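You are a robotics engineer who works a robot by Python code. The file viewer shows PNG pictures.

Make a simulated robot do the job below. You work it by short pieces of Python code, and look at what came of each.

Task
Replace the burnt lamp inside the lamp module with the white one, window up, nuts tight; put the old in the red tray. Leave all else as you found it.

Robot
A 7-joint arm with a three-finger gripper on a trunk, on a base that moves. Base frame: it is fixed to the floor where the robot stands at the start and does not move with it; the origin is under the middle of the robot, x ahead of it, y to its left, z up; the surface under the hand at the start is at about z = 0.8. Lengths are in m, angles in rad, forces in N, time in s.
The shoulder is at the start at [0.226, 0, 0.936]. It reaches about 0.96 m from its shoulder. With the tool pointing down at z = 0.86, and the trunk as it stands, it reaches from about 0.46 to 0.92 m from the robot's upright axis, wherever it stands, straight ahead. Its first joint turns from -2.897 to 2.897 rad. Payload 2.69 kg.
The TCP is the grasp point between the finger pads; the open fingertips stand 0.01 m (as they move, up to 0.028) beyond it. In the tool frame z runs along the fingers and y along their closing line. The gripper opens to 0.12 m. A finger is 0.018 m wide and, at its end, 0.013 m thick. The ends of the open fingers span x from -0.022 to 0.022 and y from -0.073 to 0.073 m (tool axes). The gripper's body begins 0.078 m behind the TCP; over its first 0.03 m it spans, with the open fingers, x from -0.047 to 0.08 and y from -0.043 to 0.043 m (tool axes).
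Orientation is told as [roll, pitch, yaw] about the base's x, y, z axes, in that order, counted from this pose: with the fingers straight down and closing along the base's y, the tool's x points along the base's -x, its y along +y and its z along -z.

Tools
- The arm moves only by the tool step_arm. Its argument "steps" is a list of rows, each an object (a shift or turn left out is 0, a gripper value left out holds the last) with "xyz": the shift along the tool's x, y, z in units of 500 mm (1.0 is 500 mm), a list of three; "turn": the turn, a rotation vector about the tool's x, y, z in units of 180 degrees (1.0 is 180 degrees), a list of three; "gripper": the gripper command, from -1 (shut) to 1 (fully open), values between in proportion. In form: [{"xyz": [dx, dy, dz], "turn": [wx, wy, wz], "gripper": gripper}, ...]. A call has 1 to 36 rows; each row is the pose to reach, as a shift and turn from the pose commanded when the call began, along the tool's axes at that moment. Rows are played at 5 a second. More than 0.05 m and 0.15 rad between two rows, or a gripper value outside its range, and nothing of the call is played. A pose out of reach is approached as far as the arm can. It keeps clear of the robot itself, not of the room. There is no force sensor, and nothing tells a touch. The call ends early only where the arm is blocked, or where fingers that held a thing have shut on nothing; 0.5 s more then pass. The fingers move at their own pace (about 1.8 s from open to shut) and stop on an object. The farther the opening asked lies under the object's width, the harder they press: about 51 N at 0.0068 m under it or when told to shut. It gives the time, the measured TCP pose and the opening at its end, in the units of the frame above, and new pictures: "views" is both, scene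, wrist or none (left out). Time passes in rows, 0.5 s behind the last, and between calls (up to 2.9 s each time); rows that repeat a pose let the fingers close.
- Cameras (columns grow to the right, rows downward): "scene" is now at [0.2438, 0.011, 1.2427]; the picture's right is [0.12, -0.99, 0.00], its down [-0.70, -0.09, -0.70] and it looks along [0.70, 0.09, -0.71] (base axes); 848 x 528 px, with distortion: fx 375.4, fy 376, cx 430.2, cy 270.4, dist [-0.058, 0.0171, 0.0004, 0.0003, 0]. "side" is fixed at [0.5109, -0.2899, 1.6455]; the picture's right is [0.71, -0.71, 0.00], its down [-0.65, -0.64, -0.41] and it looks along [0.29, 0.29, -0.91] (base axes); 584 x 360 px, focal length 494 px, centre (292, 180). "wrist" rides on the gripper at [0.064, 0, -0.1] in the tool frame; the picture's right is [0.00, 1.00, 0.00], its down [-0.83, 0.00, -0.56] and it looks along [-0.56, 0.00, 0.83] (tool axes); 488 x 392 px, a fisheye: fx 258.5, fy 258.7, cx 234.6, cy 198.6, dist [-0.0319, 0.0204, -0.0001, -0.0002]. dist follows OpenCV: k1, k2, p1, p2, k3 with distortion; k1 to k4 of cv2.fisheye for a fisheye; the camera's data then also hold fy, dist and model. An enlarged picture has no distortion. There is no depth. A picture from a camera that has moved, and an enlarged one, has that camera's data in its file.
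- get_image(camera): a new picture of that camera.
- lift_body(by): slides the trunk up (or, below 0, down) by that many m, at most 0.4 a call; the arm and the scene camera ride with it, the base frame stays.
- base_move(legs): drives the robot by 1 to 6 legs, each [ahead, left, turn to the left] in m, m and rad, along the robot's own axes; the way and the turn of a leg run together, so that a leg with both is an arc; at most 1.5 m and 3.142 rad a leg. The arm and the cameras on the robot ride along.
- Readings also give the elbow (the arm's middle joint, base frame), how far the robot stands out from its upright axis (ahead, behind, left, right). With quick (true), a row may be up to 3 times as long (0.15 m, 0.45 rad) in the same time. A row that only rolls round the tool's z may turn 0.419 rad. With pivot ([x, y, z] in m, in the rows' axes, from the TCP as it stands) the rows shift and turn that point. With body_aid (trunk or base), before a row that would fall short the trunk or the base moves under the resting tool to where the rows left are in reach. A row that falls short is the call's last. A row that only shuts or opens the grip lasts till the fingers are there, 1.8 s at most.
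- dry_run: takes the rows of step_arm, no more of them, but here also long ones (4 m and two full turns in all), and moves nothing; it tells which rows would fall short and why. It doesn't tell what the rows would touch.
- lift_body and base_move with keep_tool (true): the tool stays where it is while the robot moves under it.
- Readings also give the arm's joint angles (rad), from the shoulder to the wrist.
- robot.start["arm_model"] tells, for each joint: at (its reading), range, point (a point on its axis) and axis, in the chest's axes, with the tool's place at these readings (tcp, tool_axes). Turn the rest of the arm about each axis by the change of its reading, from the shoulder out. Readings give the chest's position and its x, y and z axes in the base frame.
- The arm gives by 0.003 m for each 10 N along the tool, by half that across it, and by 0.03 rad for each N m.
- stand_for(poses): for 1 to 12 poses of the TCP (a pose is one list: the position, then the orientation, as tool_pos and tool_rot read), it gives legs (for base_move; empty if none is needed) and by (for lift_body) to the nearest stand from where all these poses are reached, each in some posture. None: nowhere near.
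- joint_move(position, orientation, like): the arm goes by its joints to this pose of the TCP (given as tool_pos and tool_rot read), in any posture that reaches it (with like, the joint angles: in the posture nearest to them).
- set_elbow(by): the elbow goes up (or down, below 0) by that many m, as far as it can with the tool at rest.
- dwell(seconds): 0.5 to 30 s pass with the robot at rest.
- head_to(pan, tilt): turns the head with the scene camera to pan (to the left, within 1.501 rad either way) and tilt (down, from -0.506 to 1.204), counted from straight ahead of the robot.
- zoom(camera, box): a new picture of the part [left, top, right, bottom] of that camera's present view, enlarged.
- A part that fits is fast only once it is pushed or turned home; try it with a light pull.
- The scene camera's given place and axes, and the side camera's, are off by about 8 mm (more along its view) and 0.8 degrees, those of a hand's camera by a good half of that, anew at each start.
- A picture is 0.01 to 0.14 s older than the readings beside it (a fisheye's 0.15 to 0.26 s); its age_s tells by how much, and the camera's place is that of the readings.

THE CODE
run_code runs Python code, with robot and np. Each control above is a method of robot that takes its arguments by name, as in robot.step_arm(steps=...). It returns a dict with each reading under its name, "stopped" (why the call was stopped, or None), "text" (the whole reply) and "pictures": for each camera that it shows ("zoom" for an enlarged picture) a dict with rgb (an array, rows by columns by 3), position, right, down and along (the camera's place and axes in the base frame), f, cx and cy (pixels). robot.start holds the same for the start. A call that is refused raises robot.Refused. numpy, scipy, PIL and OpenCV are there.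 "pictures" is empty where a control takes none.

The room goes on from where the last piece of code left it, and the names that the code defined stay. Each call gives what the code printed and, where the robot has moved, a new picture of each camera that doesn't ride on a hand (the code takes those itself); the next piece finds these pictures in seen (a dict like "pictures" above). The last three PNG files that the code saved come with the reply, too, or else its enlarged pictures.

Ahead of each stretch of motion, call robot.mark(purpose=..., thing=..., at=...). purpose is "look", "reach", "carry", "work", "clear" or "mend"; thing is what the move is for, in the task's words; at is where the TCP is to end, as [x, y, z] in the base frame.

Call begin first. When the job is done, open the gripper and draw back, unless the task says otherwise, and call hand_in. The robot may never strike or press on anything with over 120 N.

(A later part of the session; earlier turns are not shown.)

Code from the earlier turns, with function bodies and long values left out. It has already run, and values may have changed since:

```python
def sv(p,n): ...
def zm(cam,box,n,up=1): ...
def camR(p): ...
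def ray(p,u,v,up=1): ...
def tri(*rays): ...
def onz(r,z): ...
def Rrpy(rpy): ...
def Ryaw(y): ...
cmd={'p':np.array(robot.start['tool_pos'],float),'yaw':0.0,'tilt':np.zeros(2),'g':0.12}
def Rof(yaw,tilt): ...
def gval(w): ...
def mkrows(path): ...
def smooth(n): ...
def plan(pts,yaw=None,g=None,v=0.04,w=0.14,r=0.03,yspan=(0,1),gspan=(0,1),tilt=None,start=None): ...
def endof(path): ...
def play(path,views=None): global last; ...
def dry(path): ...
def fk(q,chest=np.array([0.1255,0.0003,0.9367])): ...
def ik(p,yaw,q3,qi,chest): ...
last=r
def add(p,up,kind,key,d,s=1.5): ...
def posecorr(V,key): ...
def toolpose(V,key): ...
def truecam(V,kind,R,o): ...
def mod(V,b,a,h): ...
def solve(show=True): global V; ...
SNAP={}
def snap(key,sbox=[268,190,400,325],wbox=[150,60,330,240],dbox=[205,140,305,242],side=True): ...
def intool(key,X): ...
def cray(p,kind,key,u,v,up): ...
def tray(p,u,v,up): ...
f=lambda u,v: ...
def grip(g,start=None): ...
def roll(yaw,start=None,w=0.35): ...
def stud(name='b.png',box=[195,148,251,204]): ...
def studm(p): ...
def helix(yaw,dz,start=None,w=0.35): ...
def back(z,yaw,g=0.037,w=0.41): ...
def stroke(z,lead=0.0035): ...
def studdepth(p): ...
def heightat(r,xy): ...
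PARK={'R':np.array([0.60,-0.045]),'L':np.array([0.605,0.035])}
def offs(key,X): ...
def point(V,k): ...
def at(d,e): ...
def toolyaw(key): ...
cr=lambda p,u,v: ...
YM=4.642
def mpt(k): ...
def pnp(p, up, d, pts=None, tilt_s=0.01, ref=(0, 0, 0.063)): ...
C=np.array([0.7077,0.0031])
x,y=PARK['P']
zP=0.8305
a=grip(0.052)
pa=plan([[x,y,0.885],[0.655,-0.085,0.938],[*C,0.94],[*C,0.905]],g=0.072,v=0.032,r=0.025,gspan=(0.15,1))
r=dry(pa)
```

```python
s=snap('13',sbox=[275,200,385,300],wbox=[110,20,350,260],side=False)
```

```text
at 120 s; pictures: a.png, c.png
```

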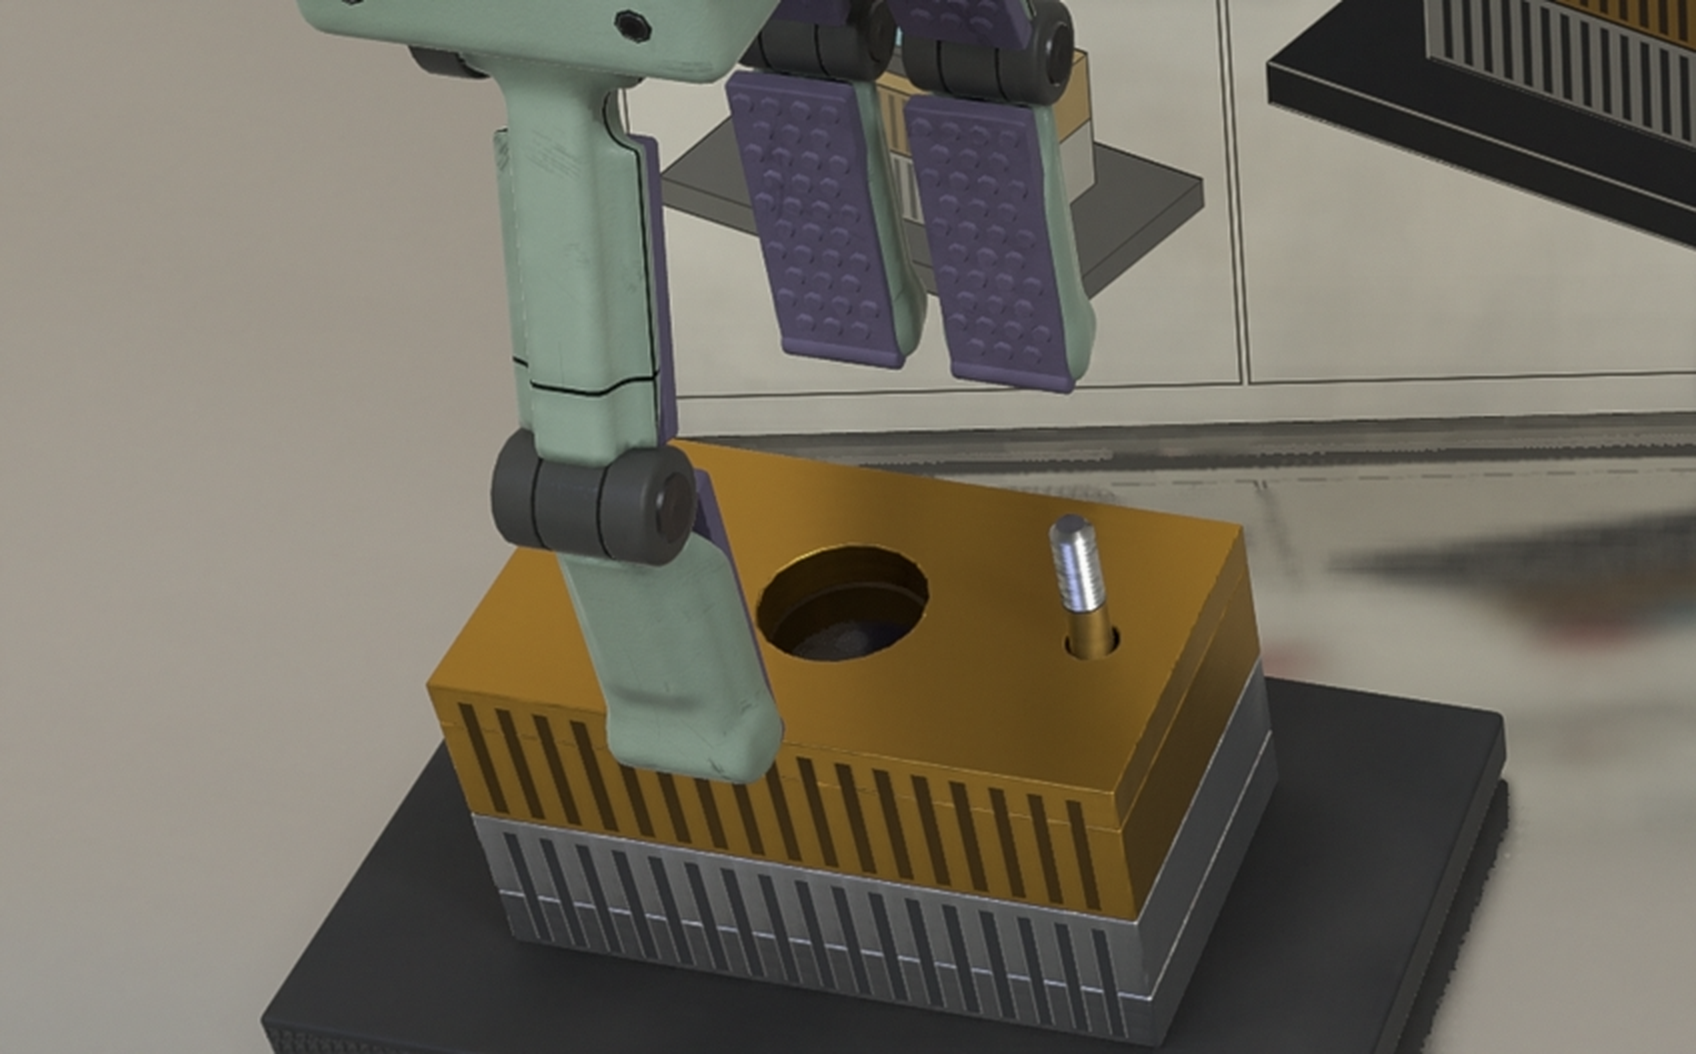

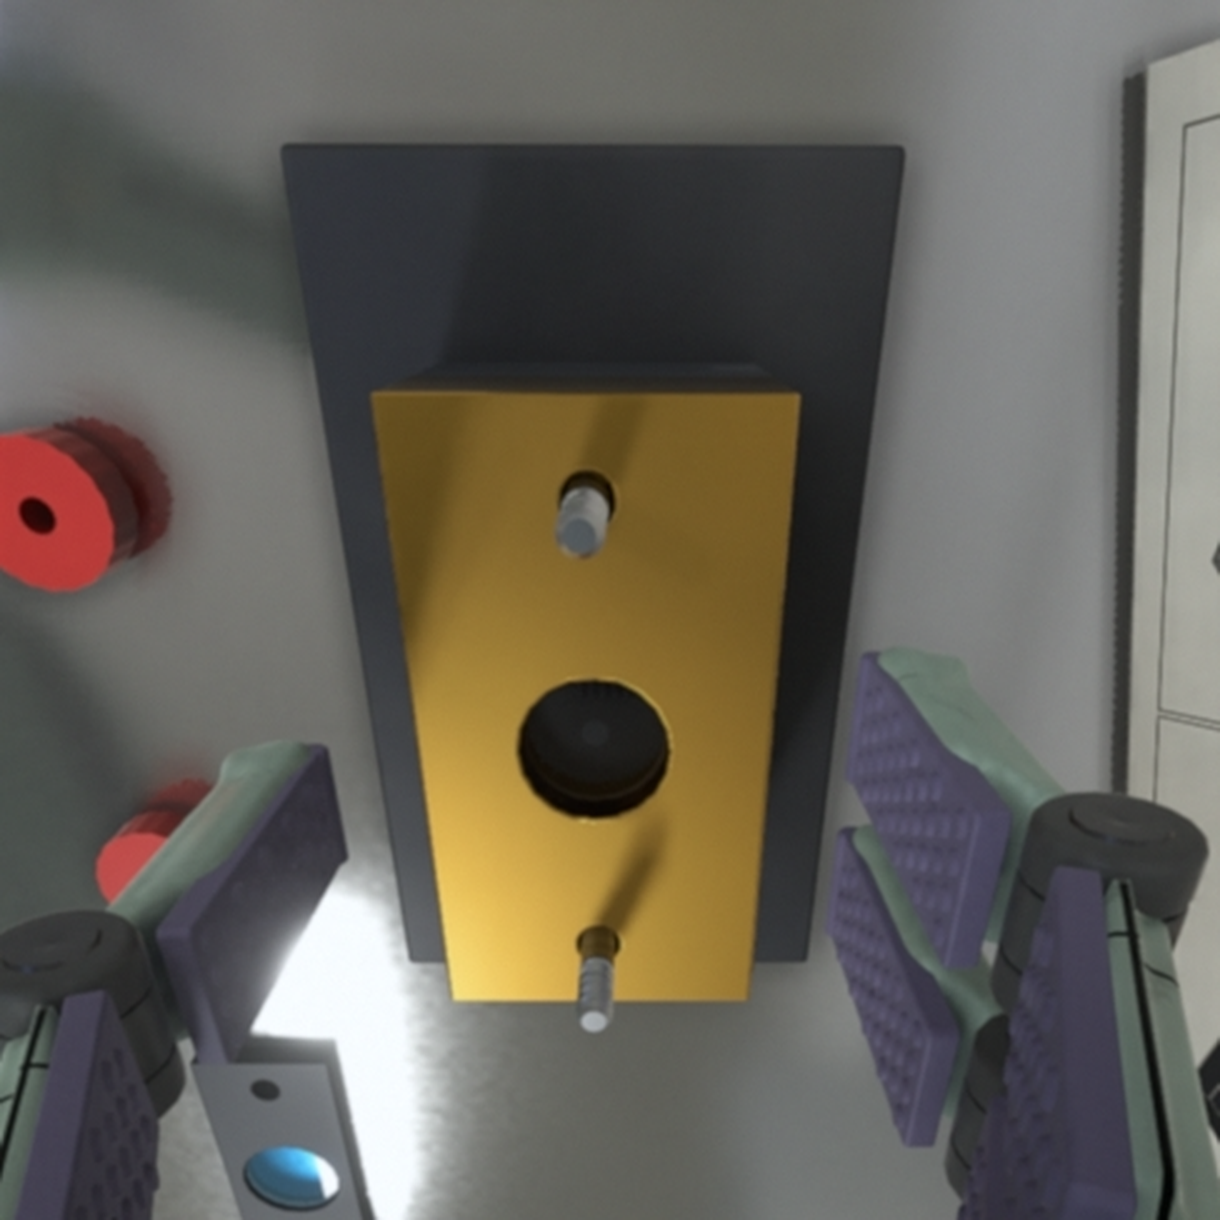

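```python
x,e=pnp(SNAP['13']['w'],2.5,dict(baseFL=(281,144),baseBL=(906,147),baseFR=(411,962),baseBR=(807,962),goldFL=(372,392),goldBL=(800,394),goldBR=(747,1000),goldFR=(454,1000),studL=(579,536),studR=(594,1021)))
assert abs(x[0])<0.001 and abs(x[1])<0.0015
TAB=0.7993
play(plan([[*C,0.8725]],v=0.01)+[(np.array([*C,0.8725]),YM,0.048,cmd['tilt'])])
s=snap('14',sbox=[275,200,385,300],wbox=[110,20,350,260],side=False)
assert 0.053<last['finger_gap']<0.058
robot.mark(purpose='carry',thing='gold block of the lamp module',at=[*PARK['G'],0.832])
play(plan([[*C,0.892]],v=0.006))
```

```text
tool in module [ 0.     -0.0004  0.1048] yaw err 0.0032 tilt [-0.0027 -0.0009] ref in tool [ 0.0005 -0.0001  0.0418] rms 0.74
t 122.8 cmd [0.7077 0.0031 0.8725] 4.642 pos [0.7064, 0.0032, 0.8714] rot [0.004, -0.001, -1.644] gap 0.056 
   q [-1.456, 1.803, 1.29, 1.881, 1.26, 1.754, -1.988] elbow [0.377, 0.1375, 1.0308] chest [0.2047, -0.2038, 0.9358]
t 124.3 cmd [0.7077 0.0031 0.892 ] 4.642 pos [0.7067, 0.0019, 0.8908] rot [0.004, -0.001, -1.642] gap 0.056 
   q [-1.449, 1.831, 1.262, 1.854, 1.229, 1.78, -1.983] elbow [0.3806, 0.1342, 1.0391] chest [0.2048, -0.2038, 0.9358]
at 124 s; pictures: scene, side, a.png, c.png
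```

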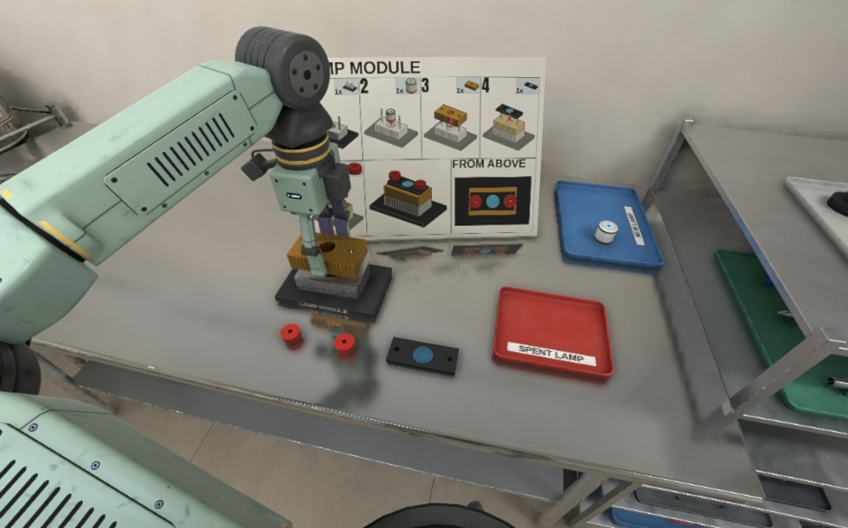

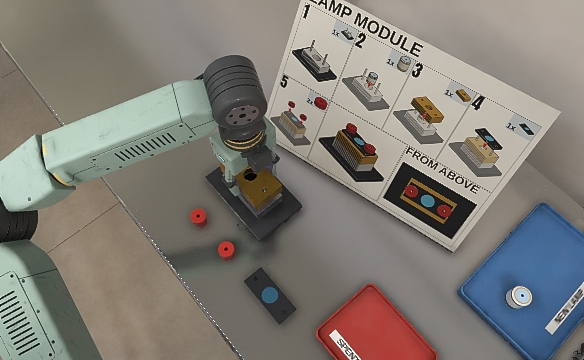

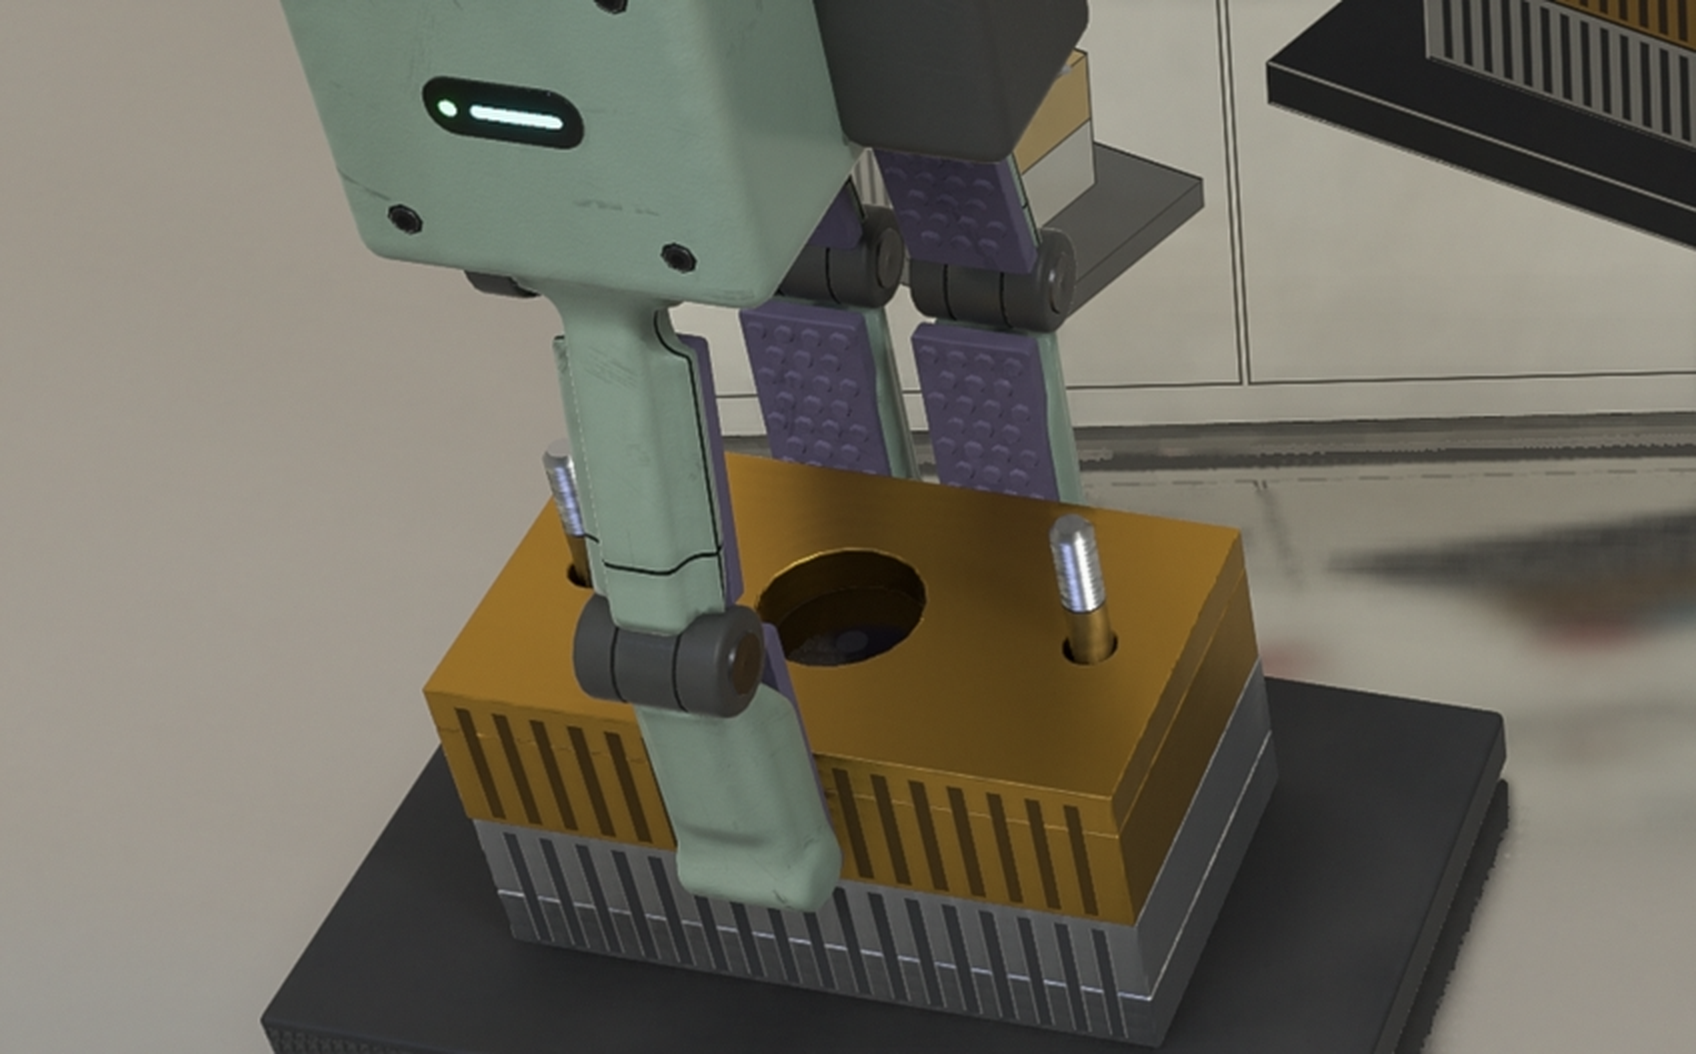

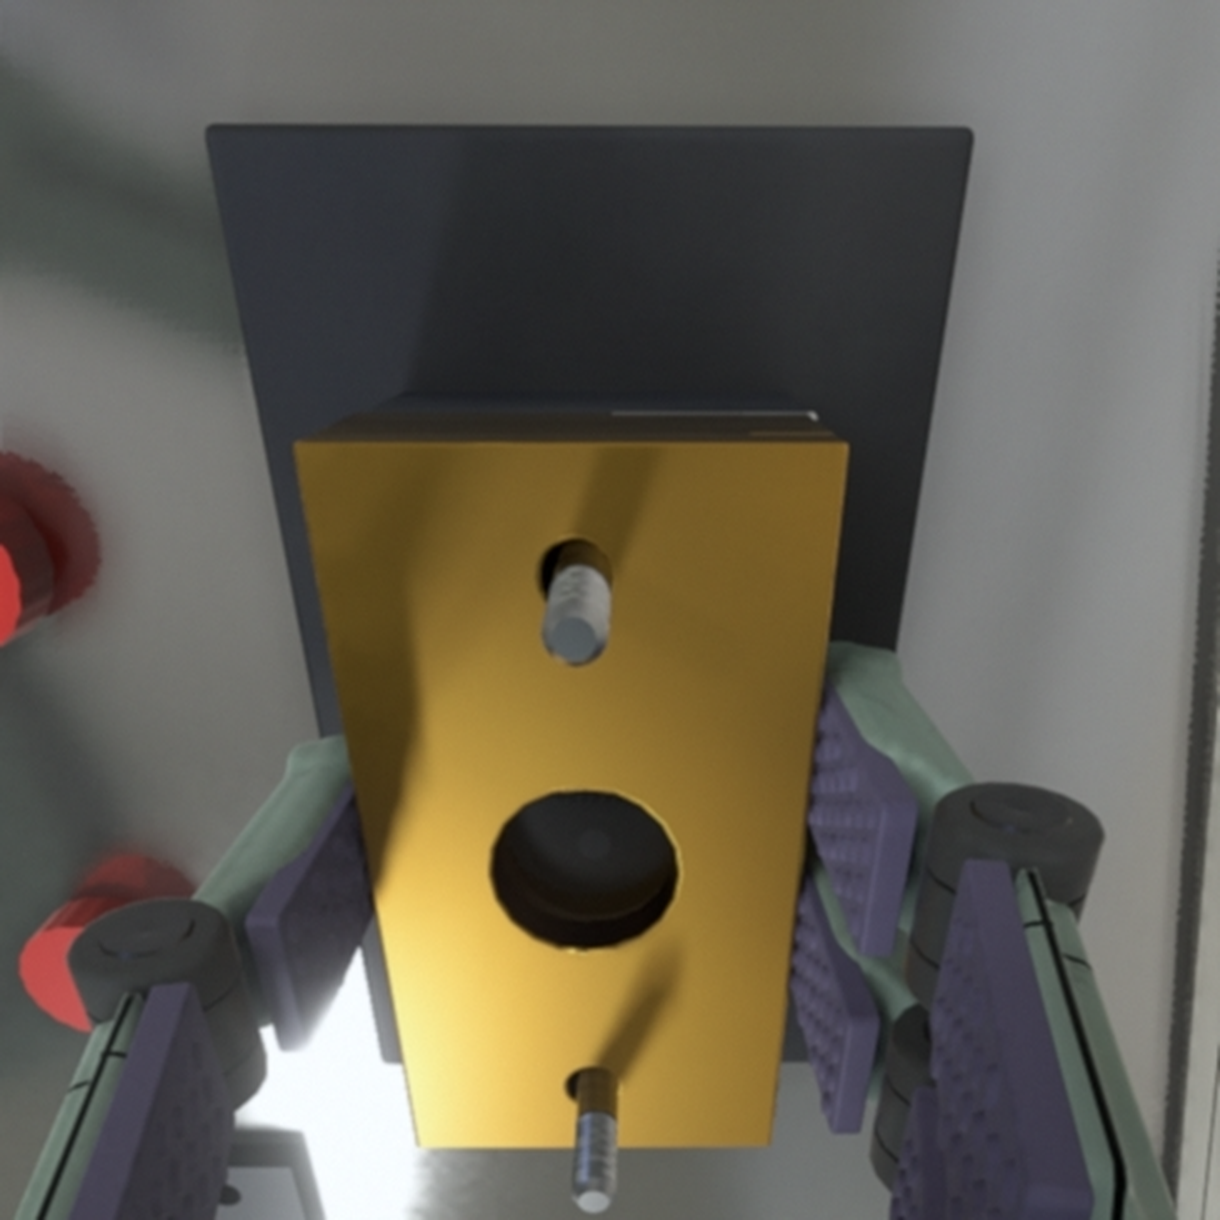

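```python
s=snap('15',sbox=[268,200,400,325],wbox=[110,20,350,260],side=False)
```

```text
at 124 s; pictures: a.png, c.png
```

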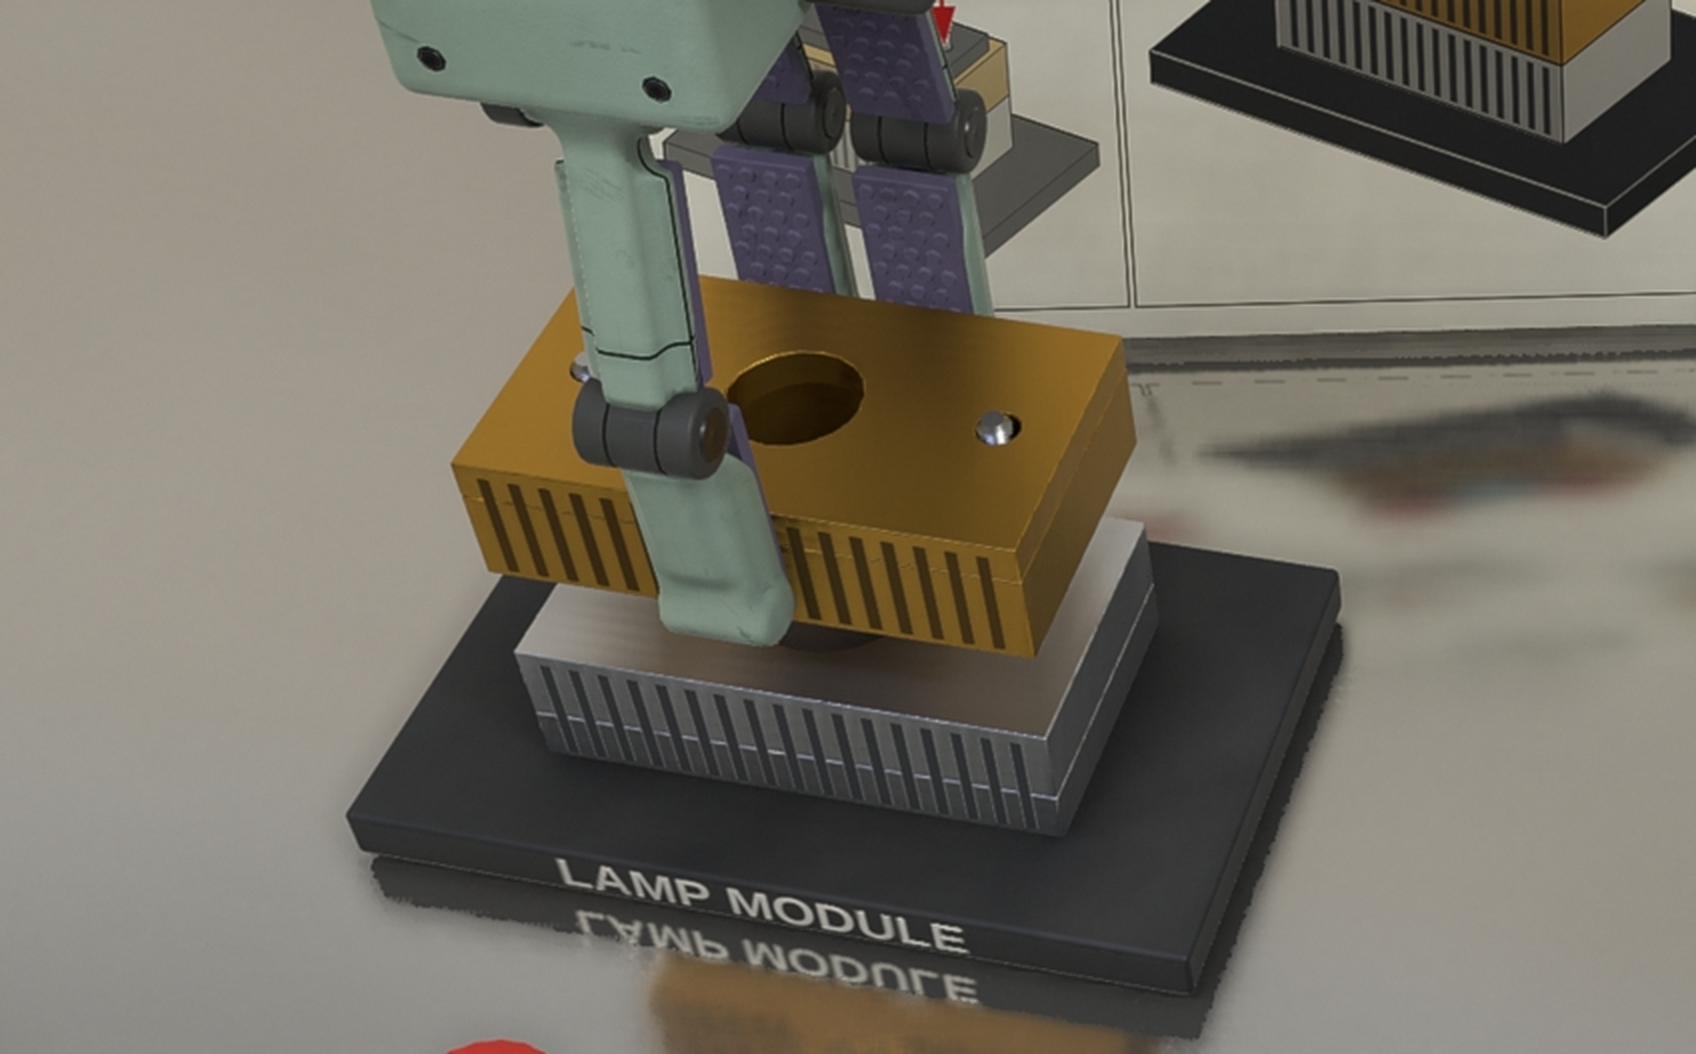

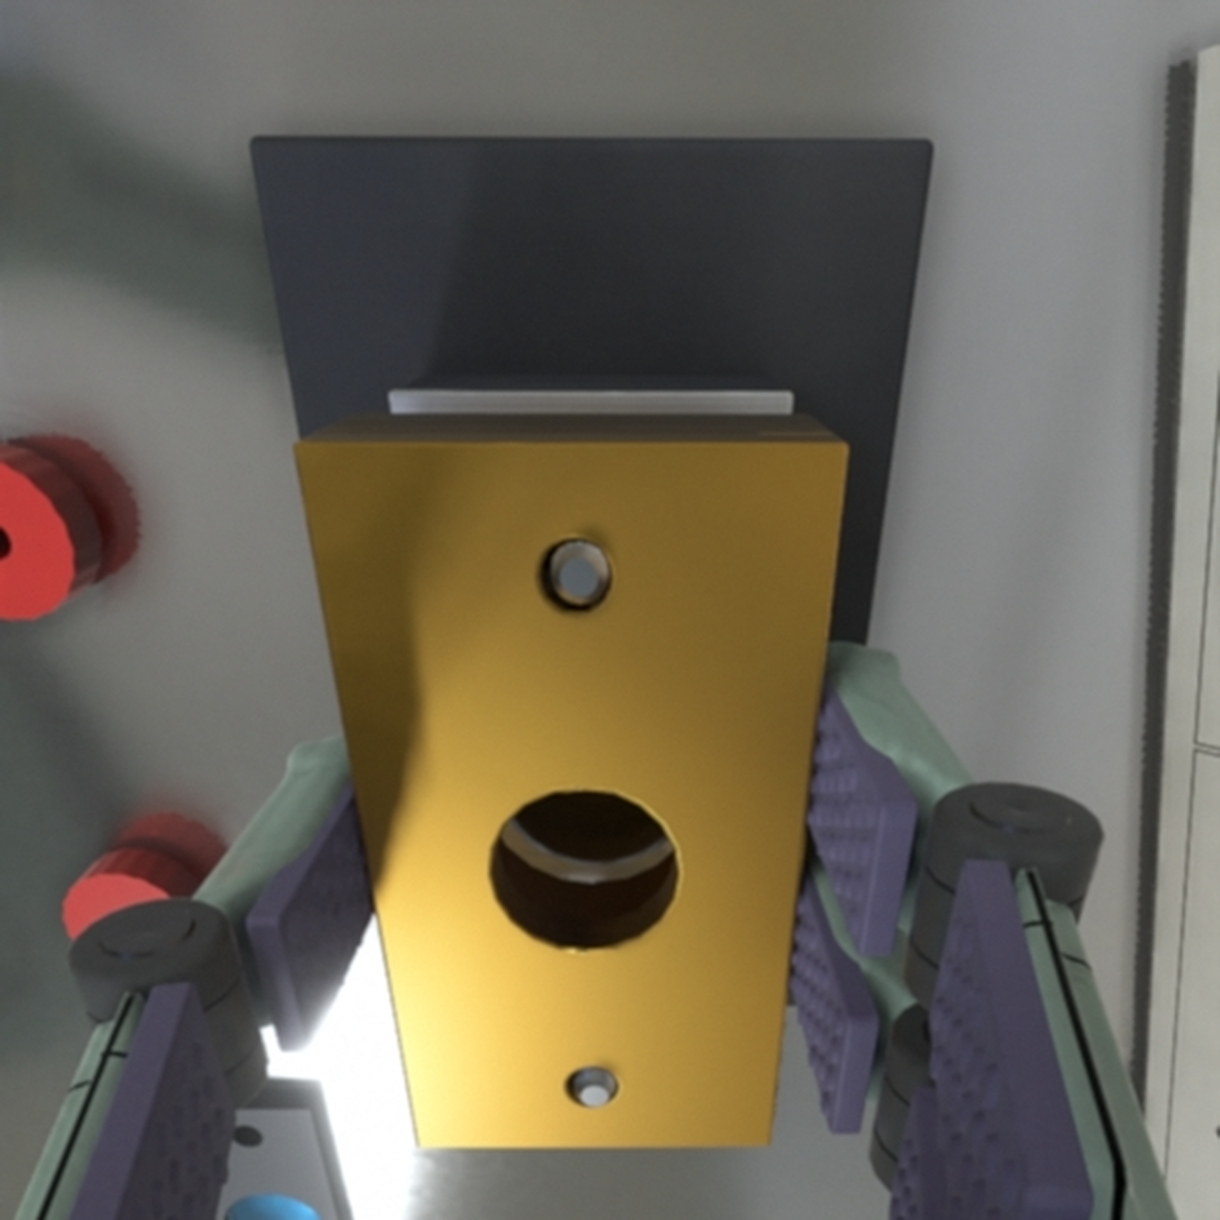

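```python
x,y=PARK['G']; zG=0.8320
pa=plan([[*C,0.926]],v=0.009)
pa+=plan([[*C,0.945],[x,-0.11,0.94],[x,y,0.89],[x,y,zG+0.01]],v=0.03,r=0.03,start=endof(pa))
pa+=plan([[x,y,zG]],v=0.004,start=endof(pa))
r=dry(pa); assert 'every row' in r['text']
robot.mark(purpose='carry',thing='gold block of the lamp module',at=[x,y,zG]); play(pa)
robot.mark(purpose='clear',thing='gold block of the lamp module',at=[x,y,0.87])
play(grip(0.072)); SNAP['Gdown']=dict(w=zm('wrist',[110,20,350,260],'c.png',2.5))
SNAP['open']=dict(s=zm('scene',[280,230,380,310],'a.png',2),d=zm('side',[215,145,295,225],'b.png',2))
```

```text
every row is in reach
t 128.8 cmd [ 0.705 -0.163  0.832] 4.642 pos [0.7045, -0.1634, 0.8312] rot [0.004, -0.001, -1.642] gap 0.056 
   q [-1.208, 1.873, 1.374, 2.094, 1.213, 1.581, -2.423] elbow [0.4604, 0.1024, 1.0491] chest [0.2054, -0.2023, 0.9363]
t 129.6 cmd [ 0.705 -0.163  0.832] 4.642 pos [0.7044, -0.1634, 0.8312] rot [0.004, 0.001, -1.642] gap 0.0715 
   q [-1.208, 1.873, 1.374, 2.094, 1.213, 1.58, -2.423] elbow [0.4648, 0.1036, 1.0496] chest [0.2053, -0.2023, 0.9364]
at 130 s; pictures: scene, side, c.png, a.png, b.png
```

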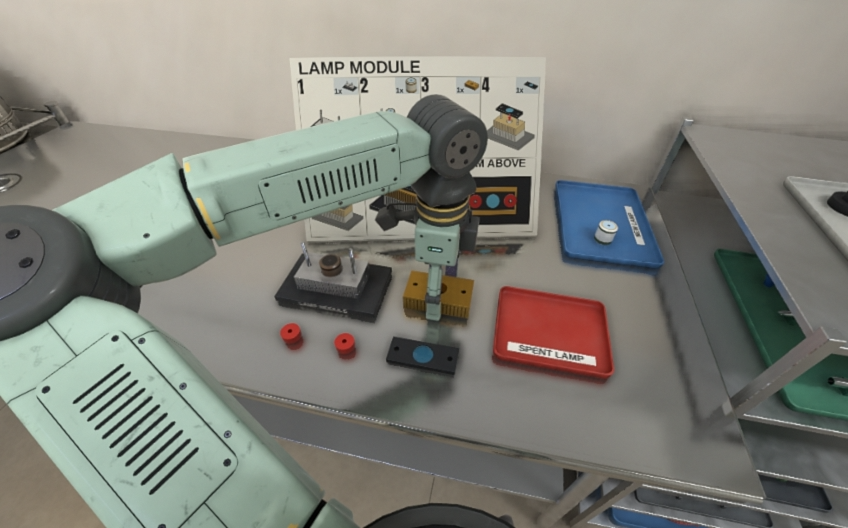

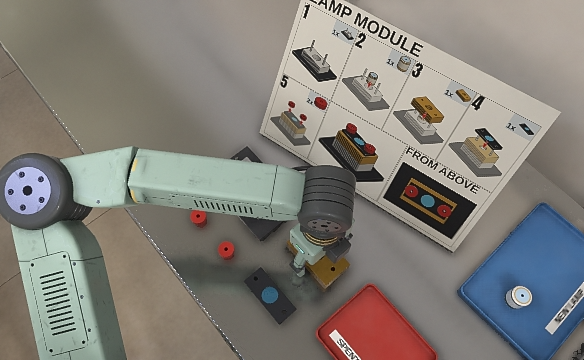

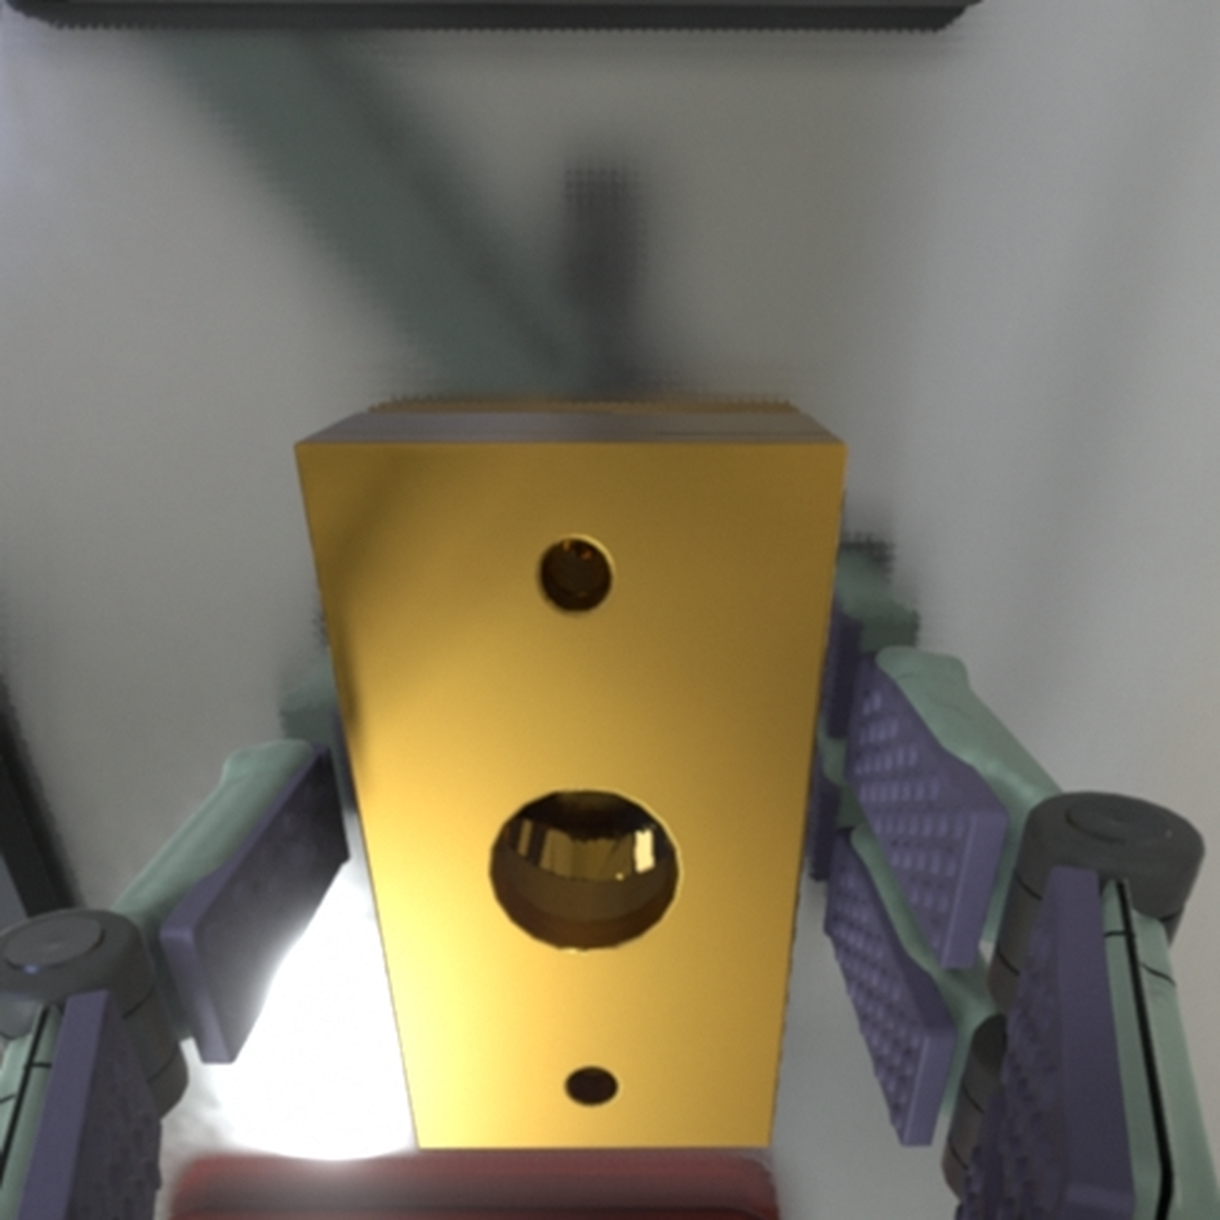

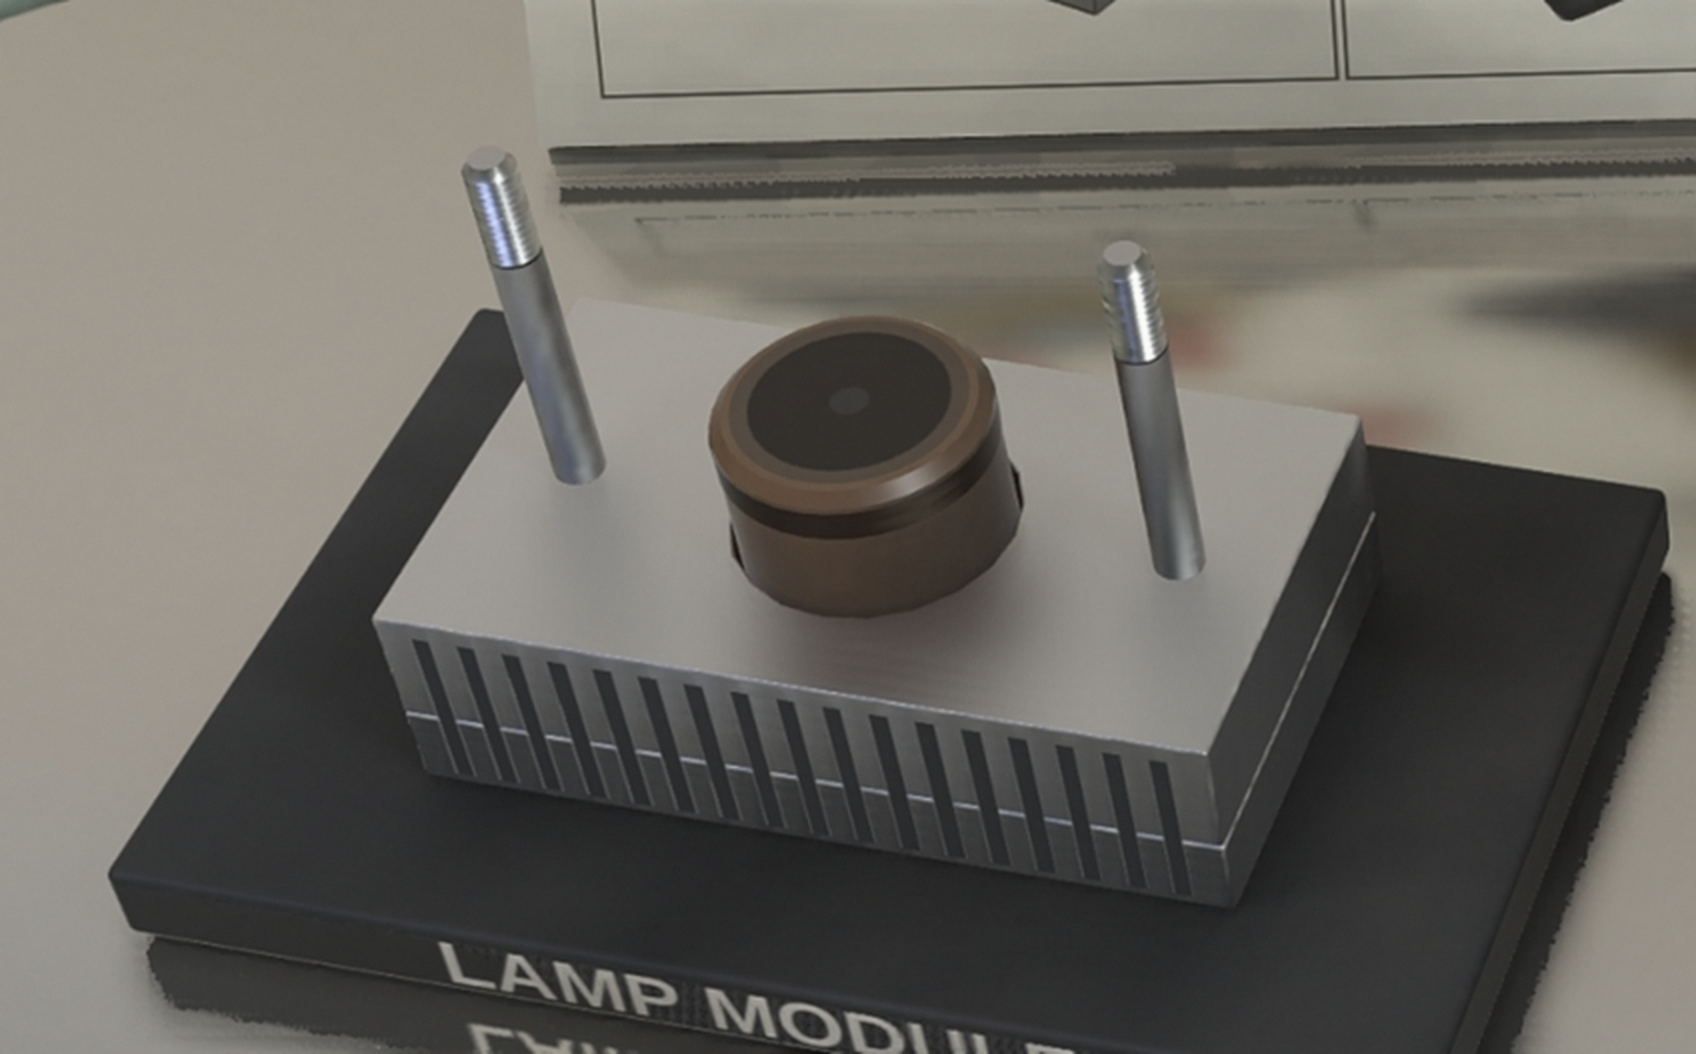

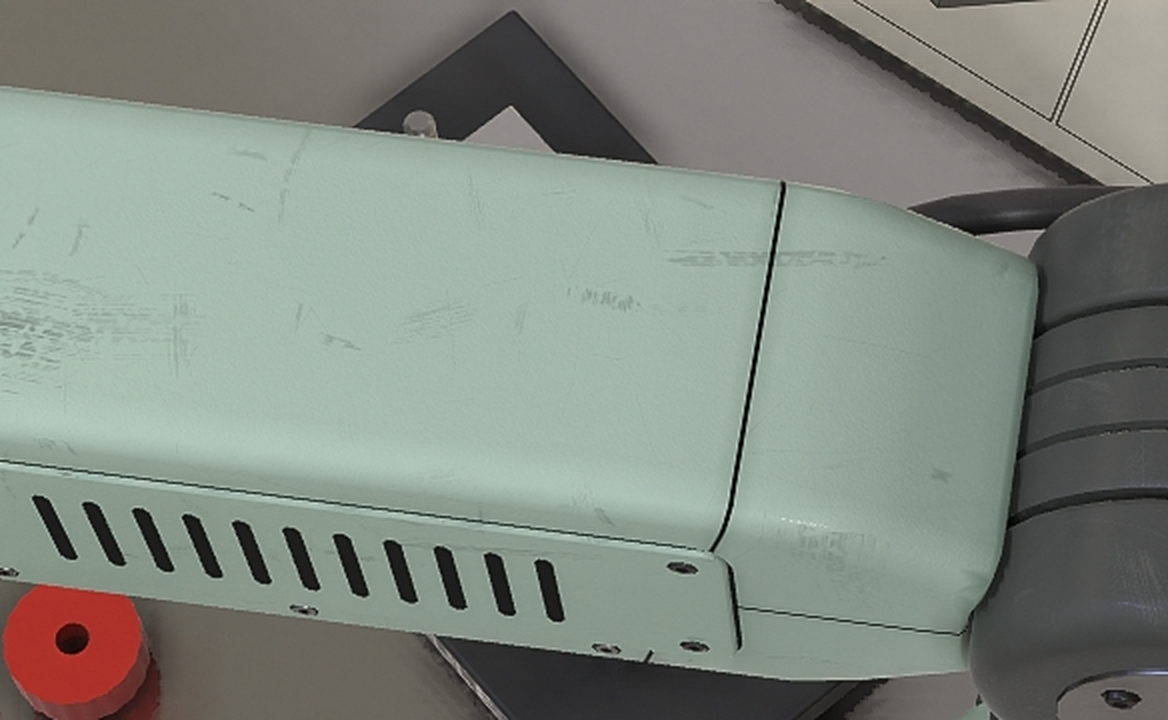

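```python
p=SNAP['open']['s']
add(p,2,'scene','s16',at(dict(baseFL=(108,873),baseBR=(1664,490),stFL=(373,619),stFR=(1207,754),stBR=(1360,415),studL=(486,157),studR=(1123,253)),'1'),2)
pL=zm('scene',[580,205,635,255],'b.png',1.5); SNAP['newS']=pL
solve(False); c1=point(V,'ctr@1')
cr=lambda u,v:cray(p,'scene','s16',u,v,2)
T=heightat(cr(849,401),c1); zs=point(V,'stFL@1')[2]; print('lamp top',T,'above silver',T[2]-zs,zs)
print('dia',np.linalg.norm(onz(cr(709,440),T[2]-0.002)-onz(cr(996,390),T[2]-0.002)),'pocket',np.linalg.norm(onz(cr(732,555),zs)-onz(cr(1024,505),zs)))
print('pocket depth?',zs-heightat(cr(1223,848),point(V,'stFR@1'))[2])
x,y=PARK['G']
pa=plan([[x,y,0.885],[x,-0.10,0.94],[*C,0.94],[*C,0.895]],g=0.048,v=0.032,r=0.018,gspan=(0.2,1))
r=dry(pa); assert 'every row' in r['text']; print(np.array([q[0] for q in pa]))
robot.mark(purpose='reach',thing='burnt lamp',at=[*C,0.870]); play(pa)
```

```text
rms 0.6274434077221632 [('s2', 'sbFR', array([2.7, 2. ])), ('d', 'plFR', array([0.6, 2.9]))]
lamp top [0.7071 0.0024 0.8575] above silver 0.018306904114815614 0.8392316300304858
dia 0.032320235817537166 pocket 0.03346727144537405
pocket depth? 0.016281870037531787
every row is in reach
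[[ 0.705  -0.163   0.8378]
 [ 0.705  -0.163   0.8552]
 [ 0.705  -0.1601  0.8823]
 [ 0.705  -0.1414  0.9039]
 [ 0.705  -0.1196  0.9229]
 [ 0.7052 -0.0955  0.9381]
 [ 0.7059 -0.0668  0.94  ]
 [ 0.7066 -0.0379  0.94  ]
 [ 0.7074 -0.0091  0.9394]
 [ 0.7077  0.0031  0.918 ]
 [ 0.7077  0.0031  0.9007]
 [ 0.7077  0.0031  0.895 ]]
t 132.5 cmd [0.7077 0.0031 0.895 ] 4.642 pos [0.709, 0.0014, 0.8932] rot [0.004, -0.001, -1.642] gap 0.0485 
   q [-1.442, 1.827, 1.258, 1.847, 1.232, 1.785, -1.986] elbow [0.3863, 0.1349, 1.0403] chest [0.2047, -0.2031, 0.9383]
at 132 s; pictures: scene, side, b.png
```

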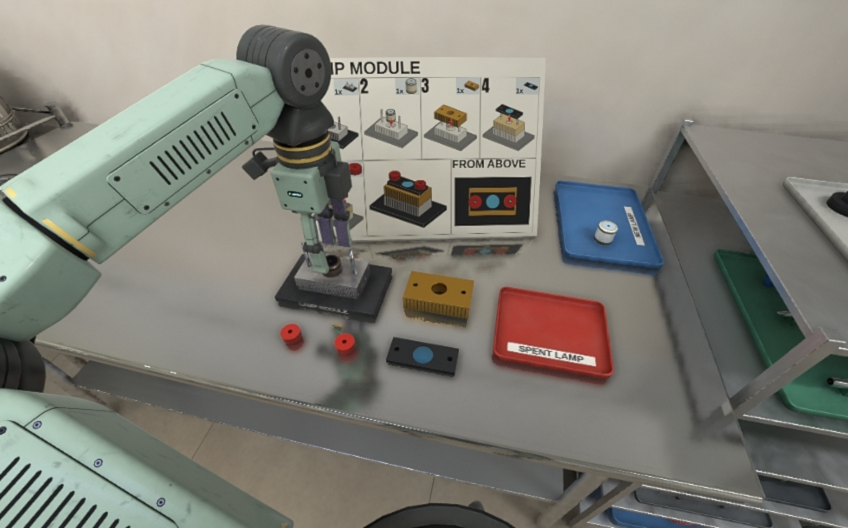

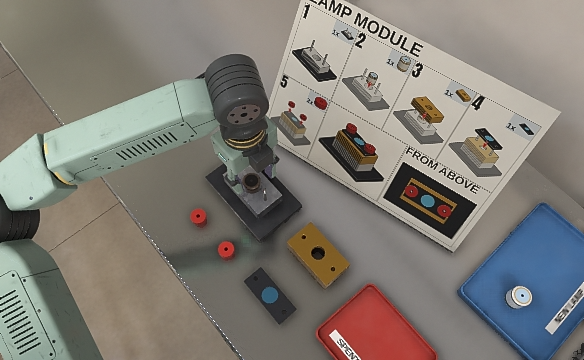

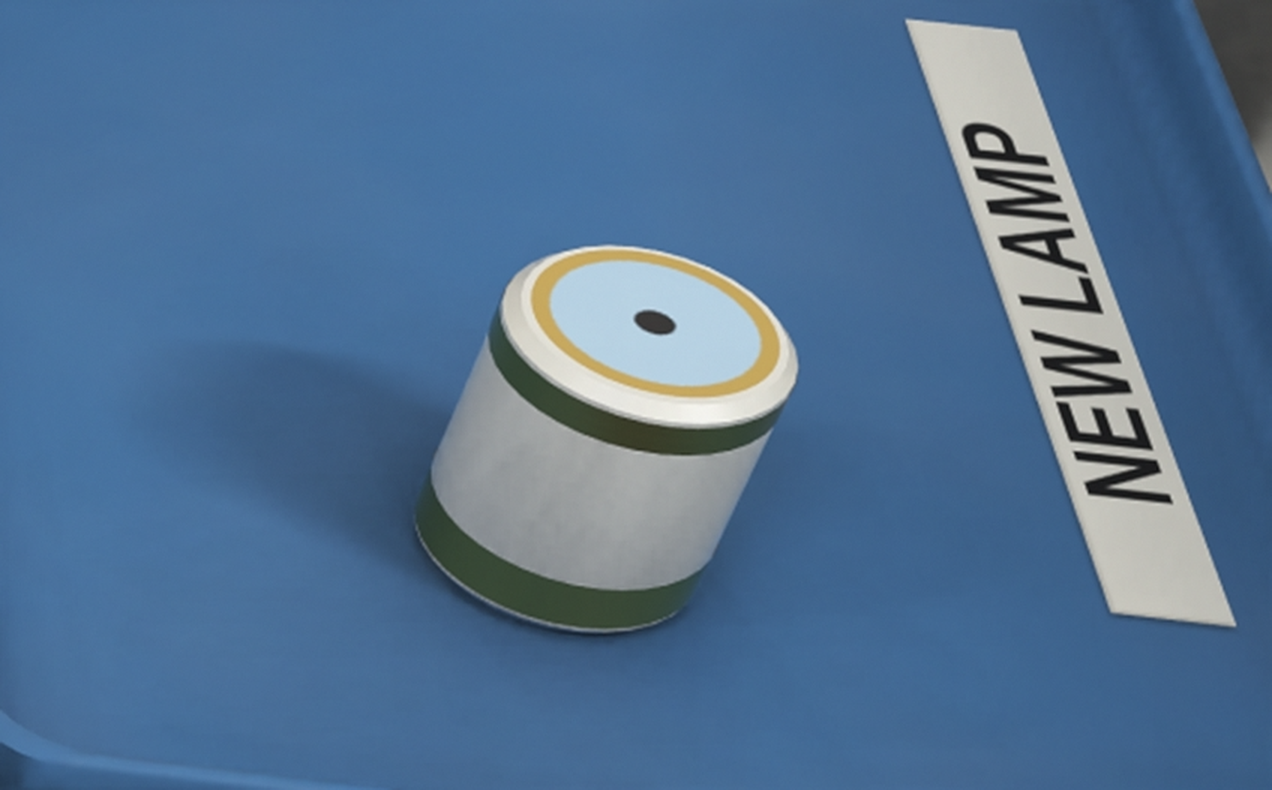

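```python
s=snap('17',sbox=[275,200,385,300],wbox=[110,20,350,260],side=False)
```

```text
at 132 s; pictures: a.png, c.png
```

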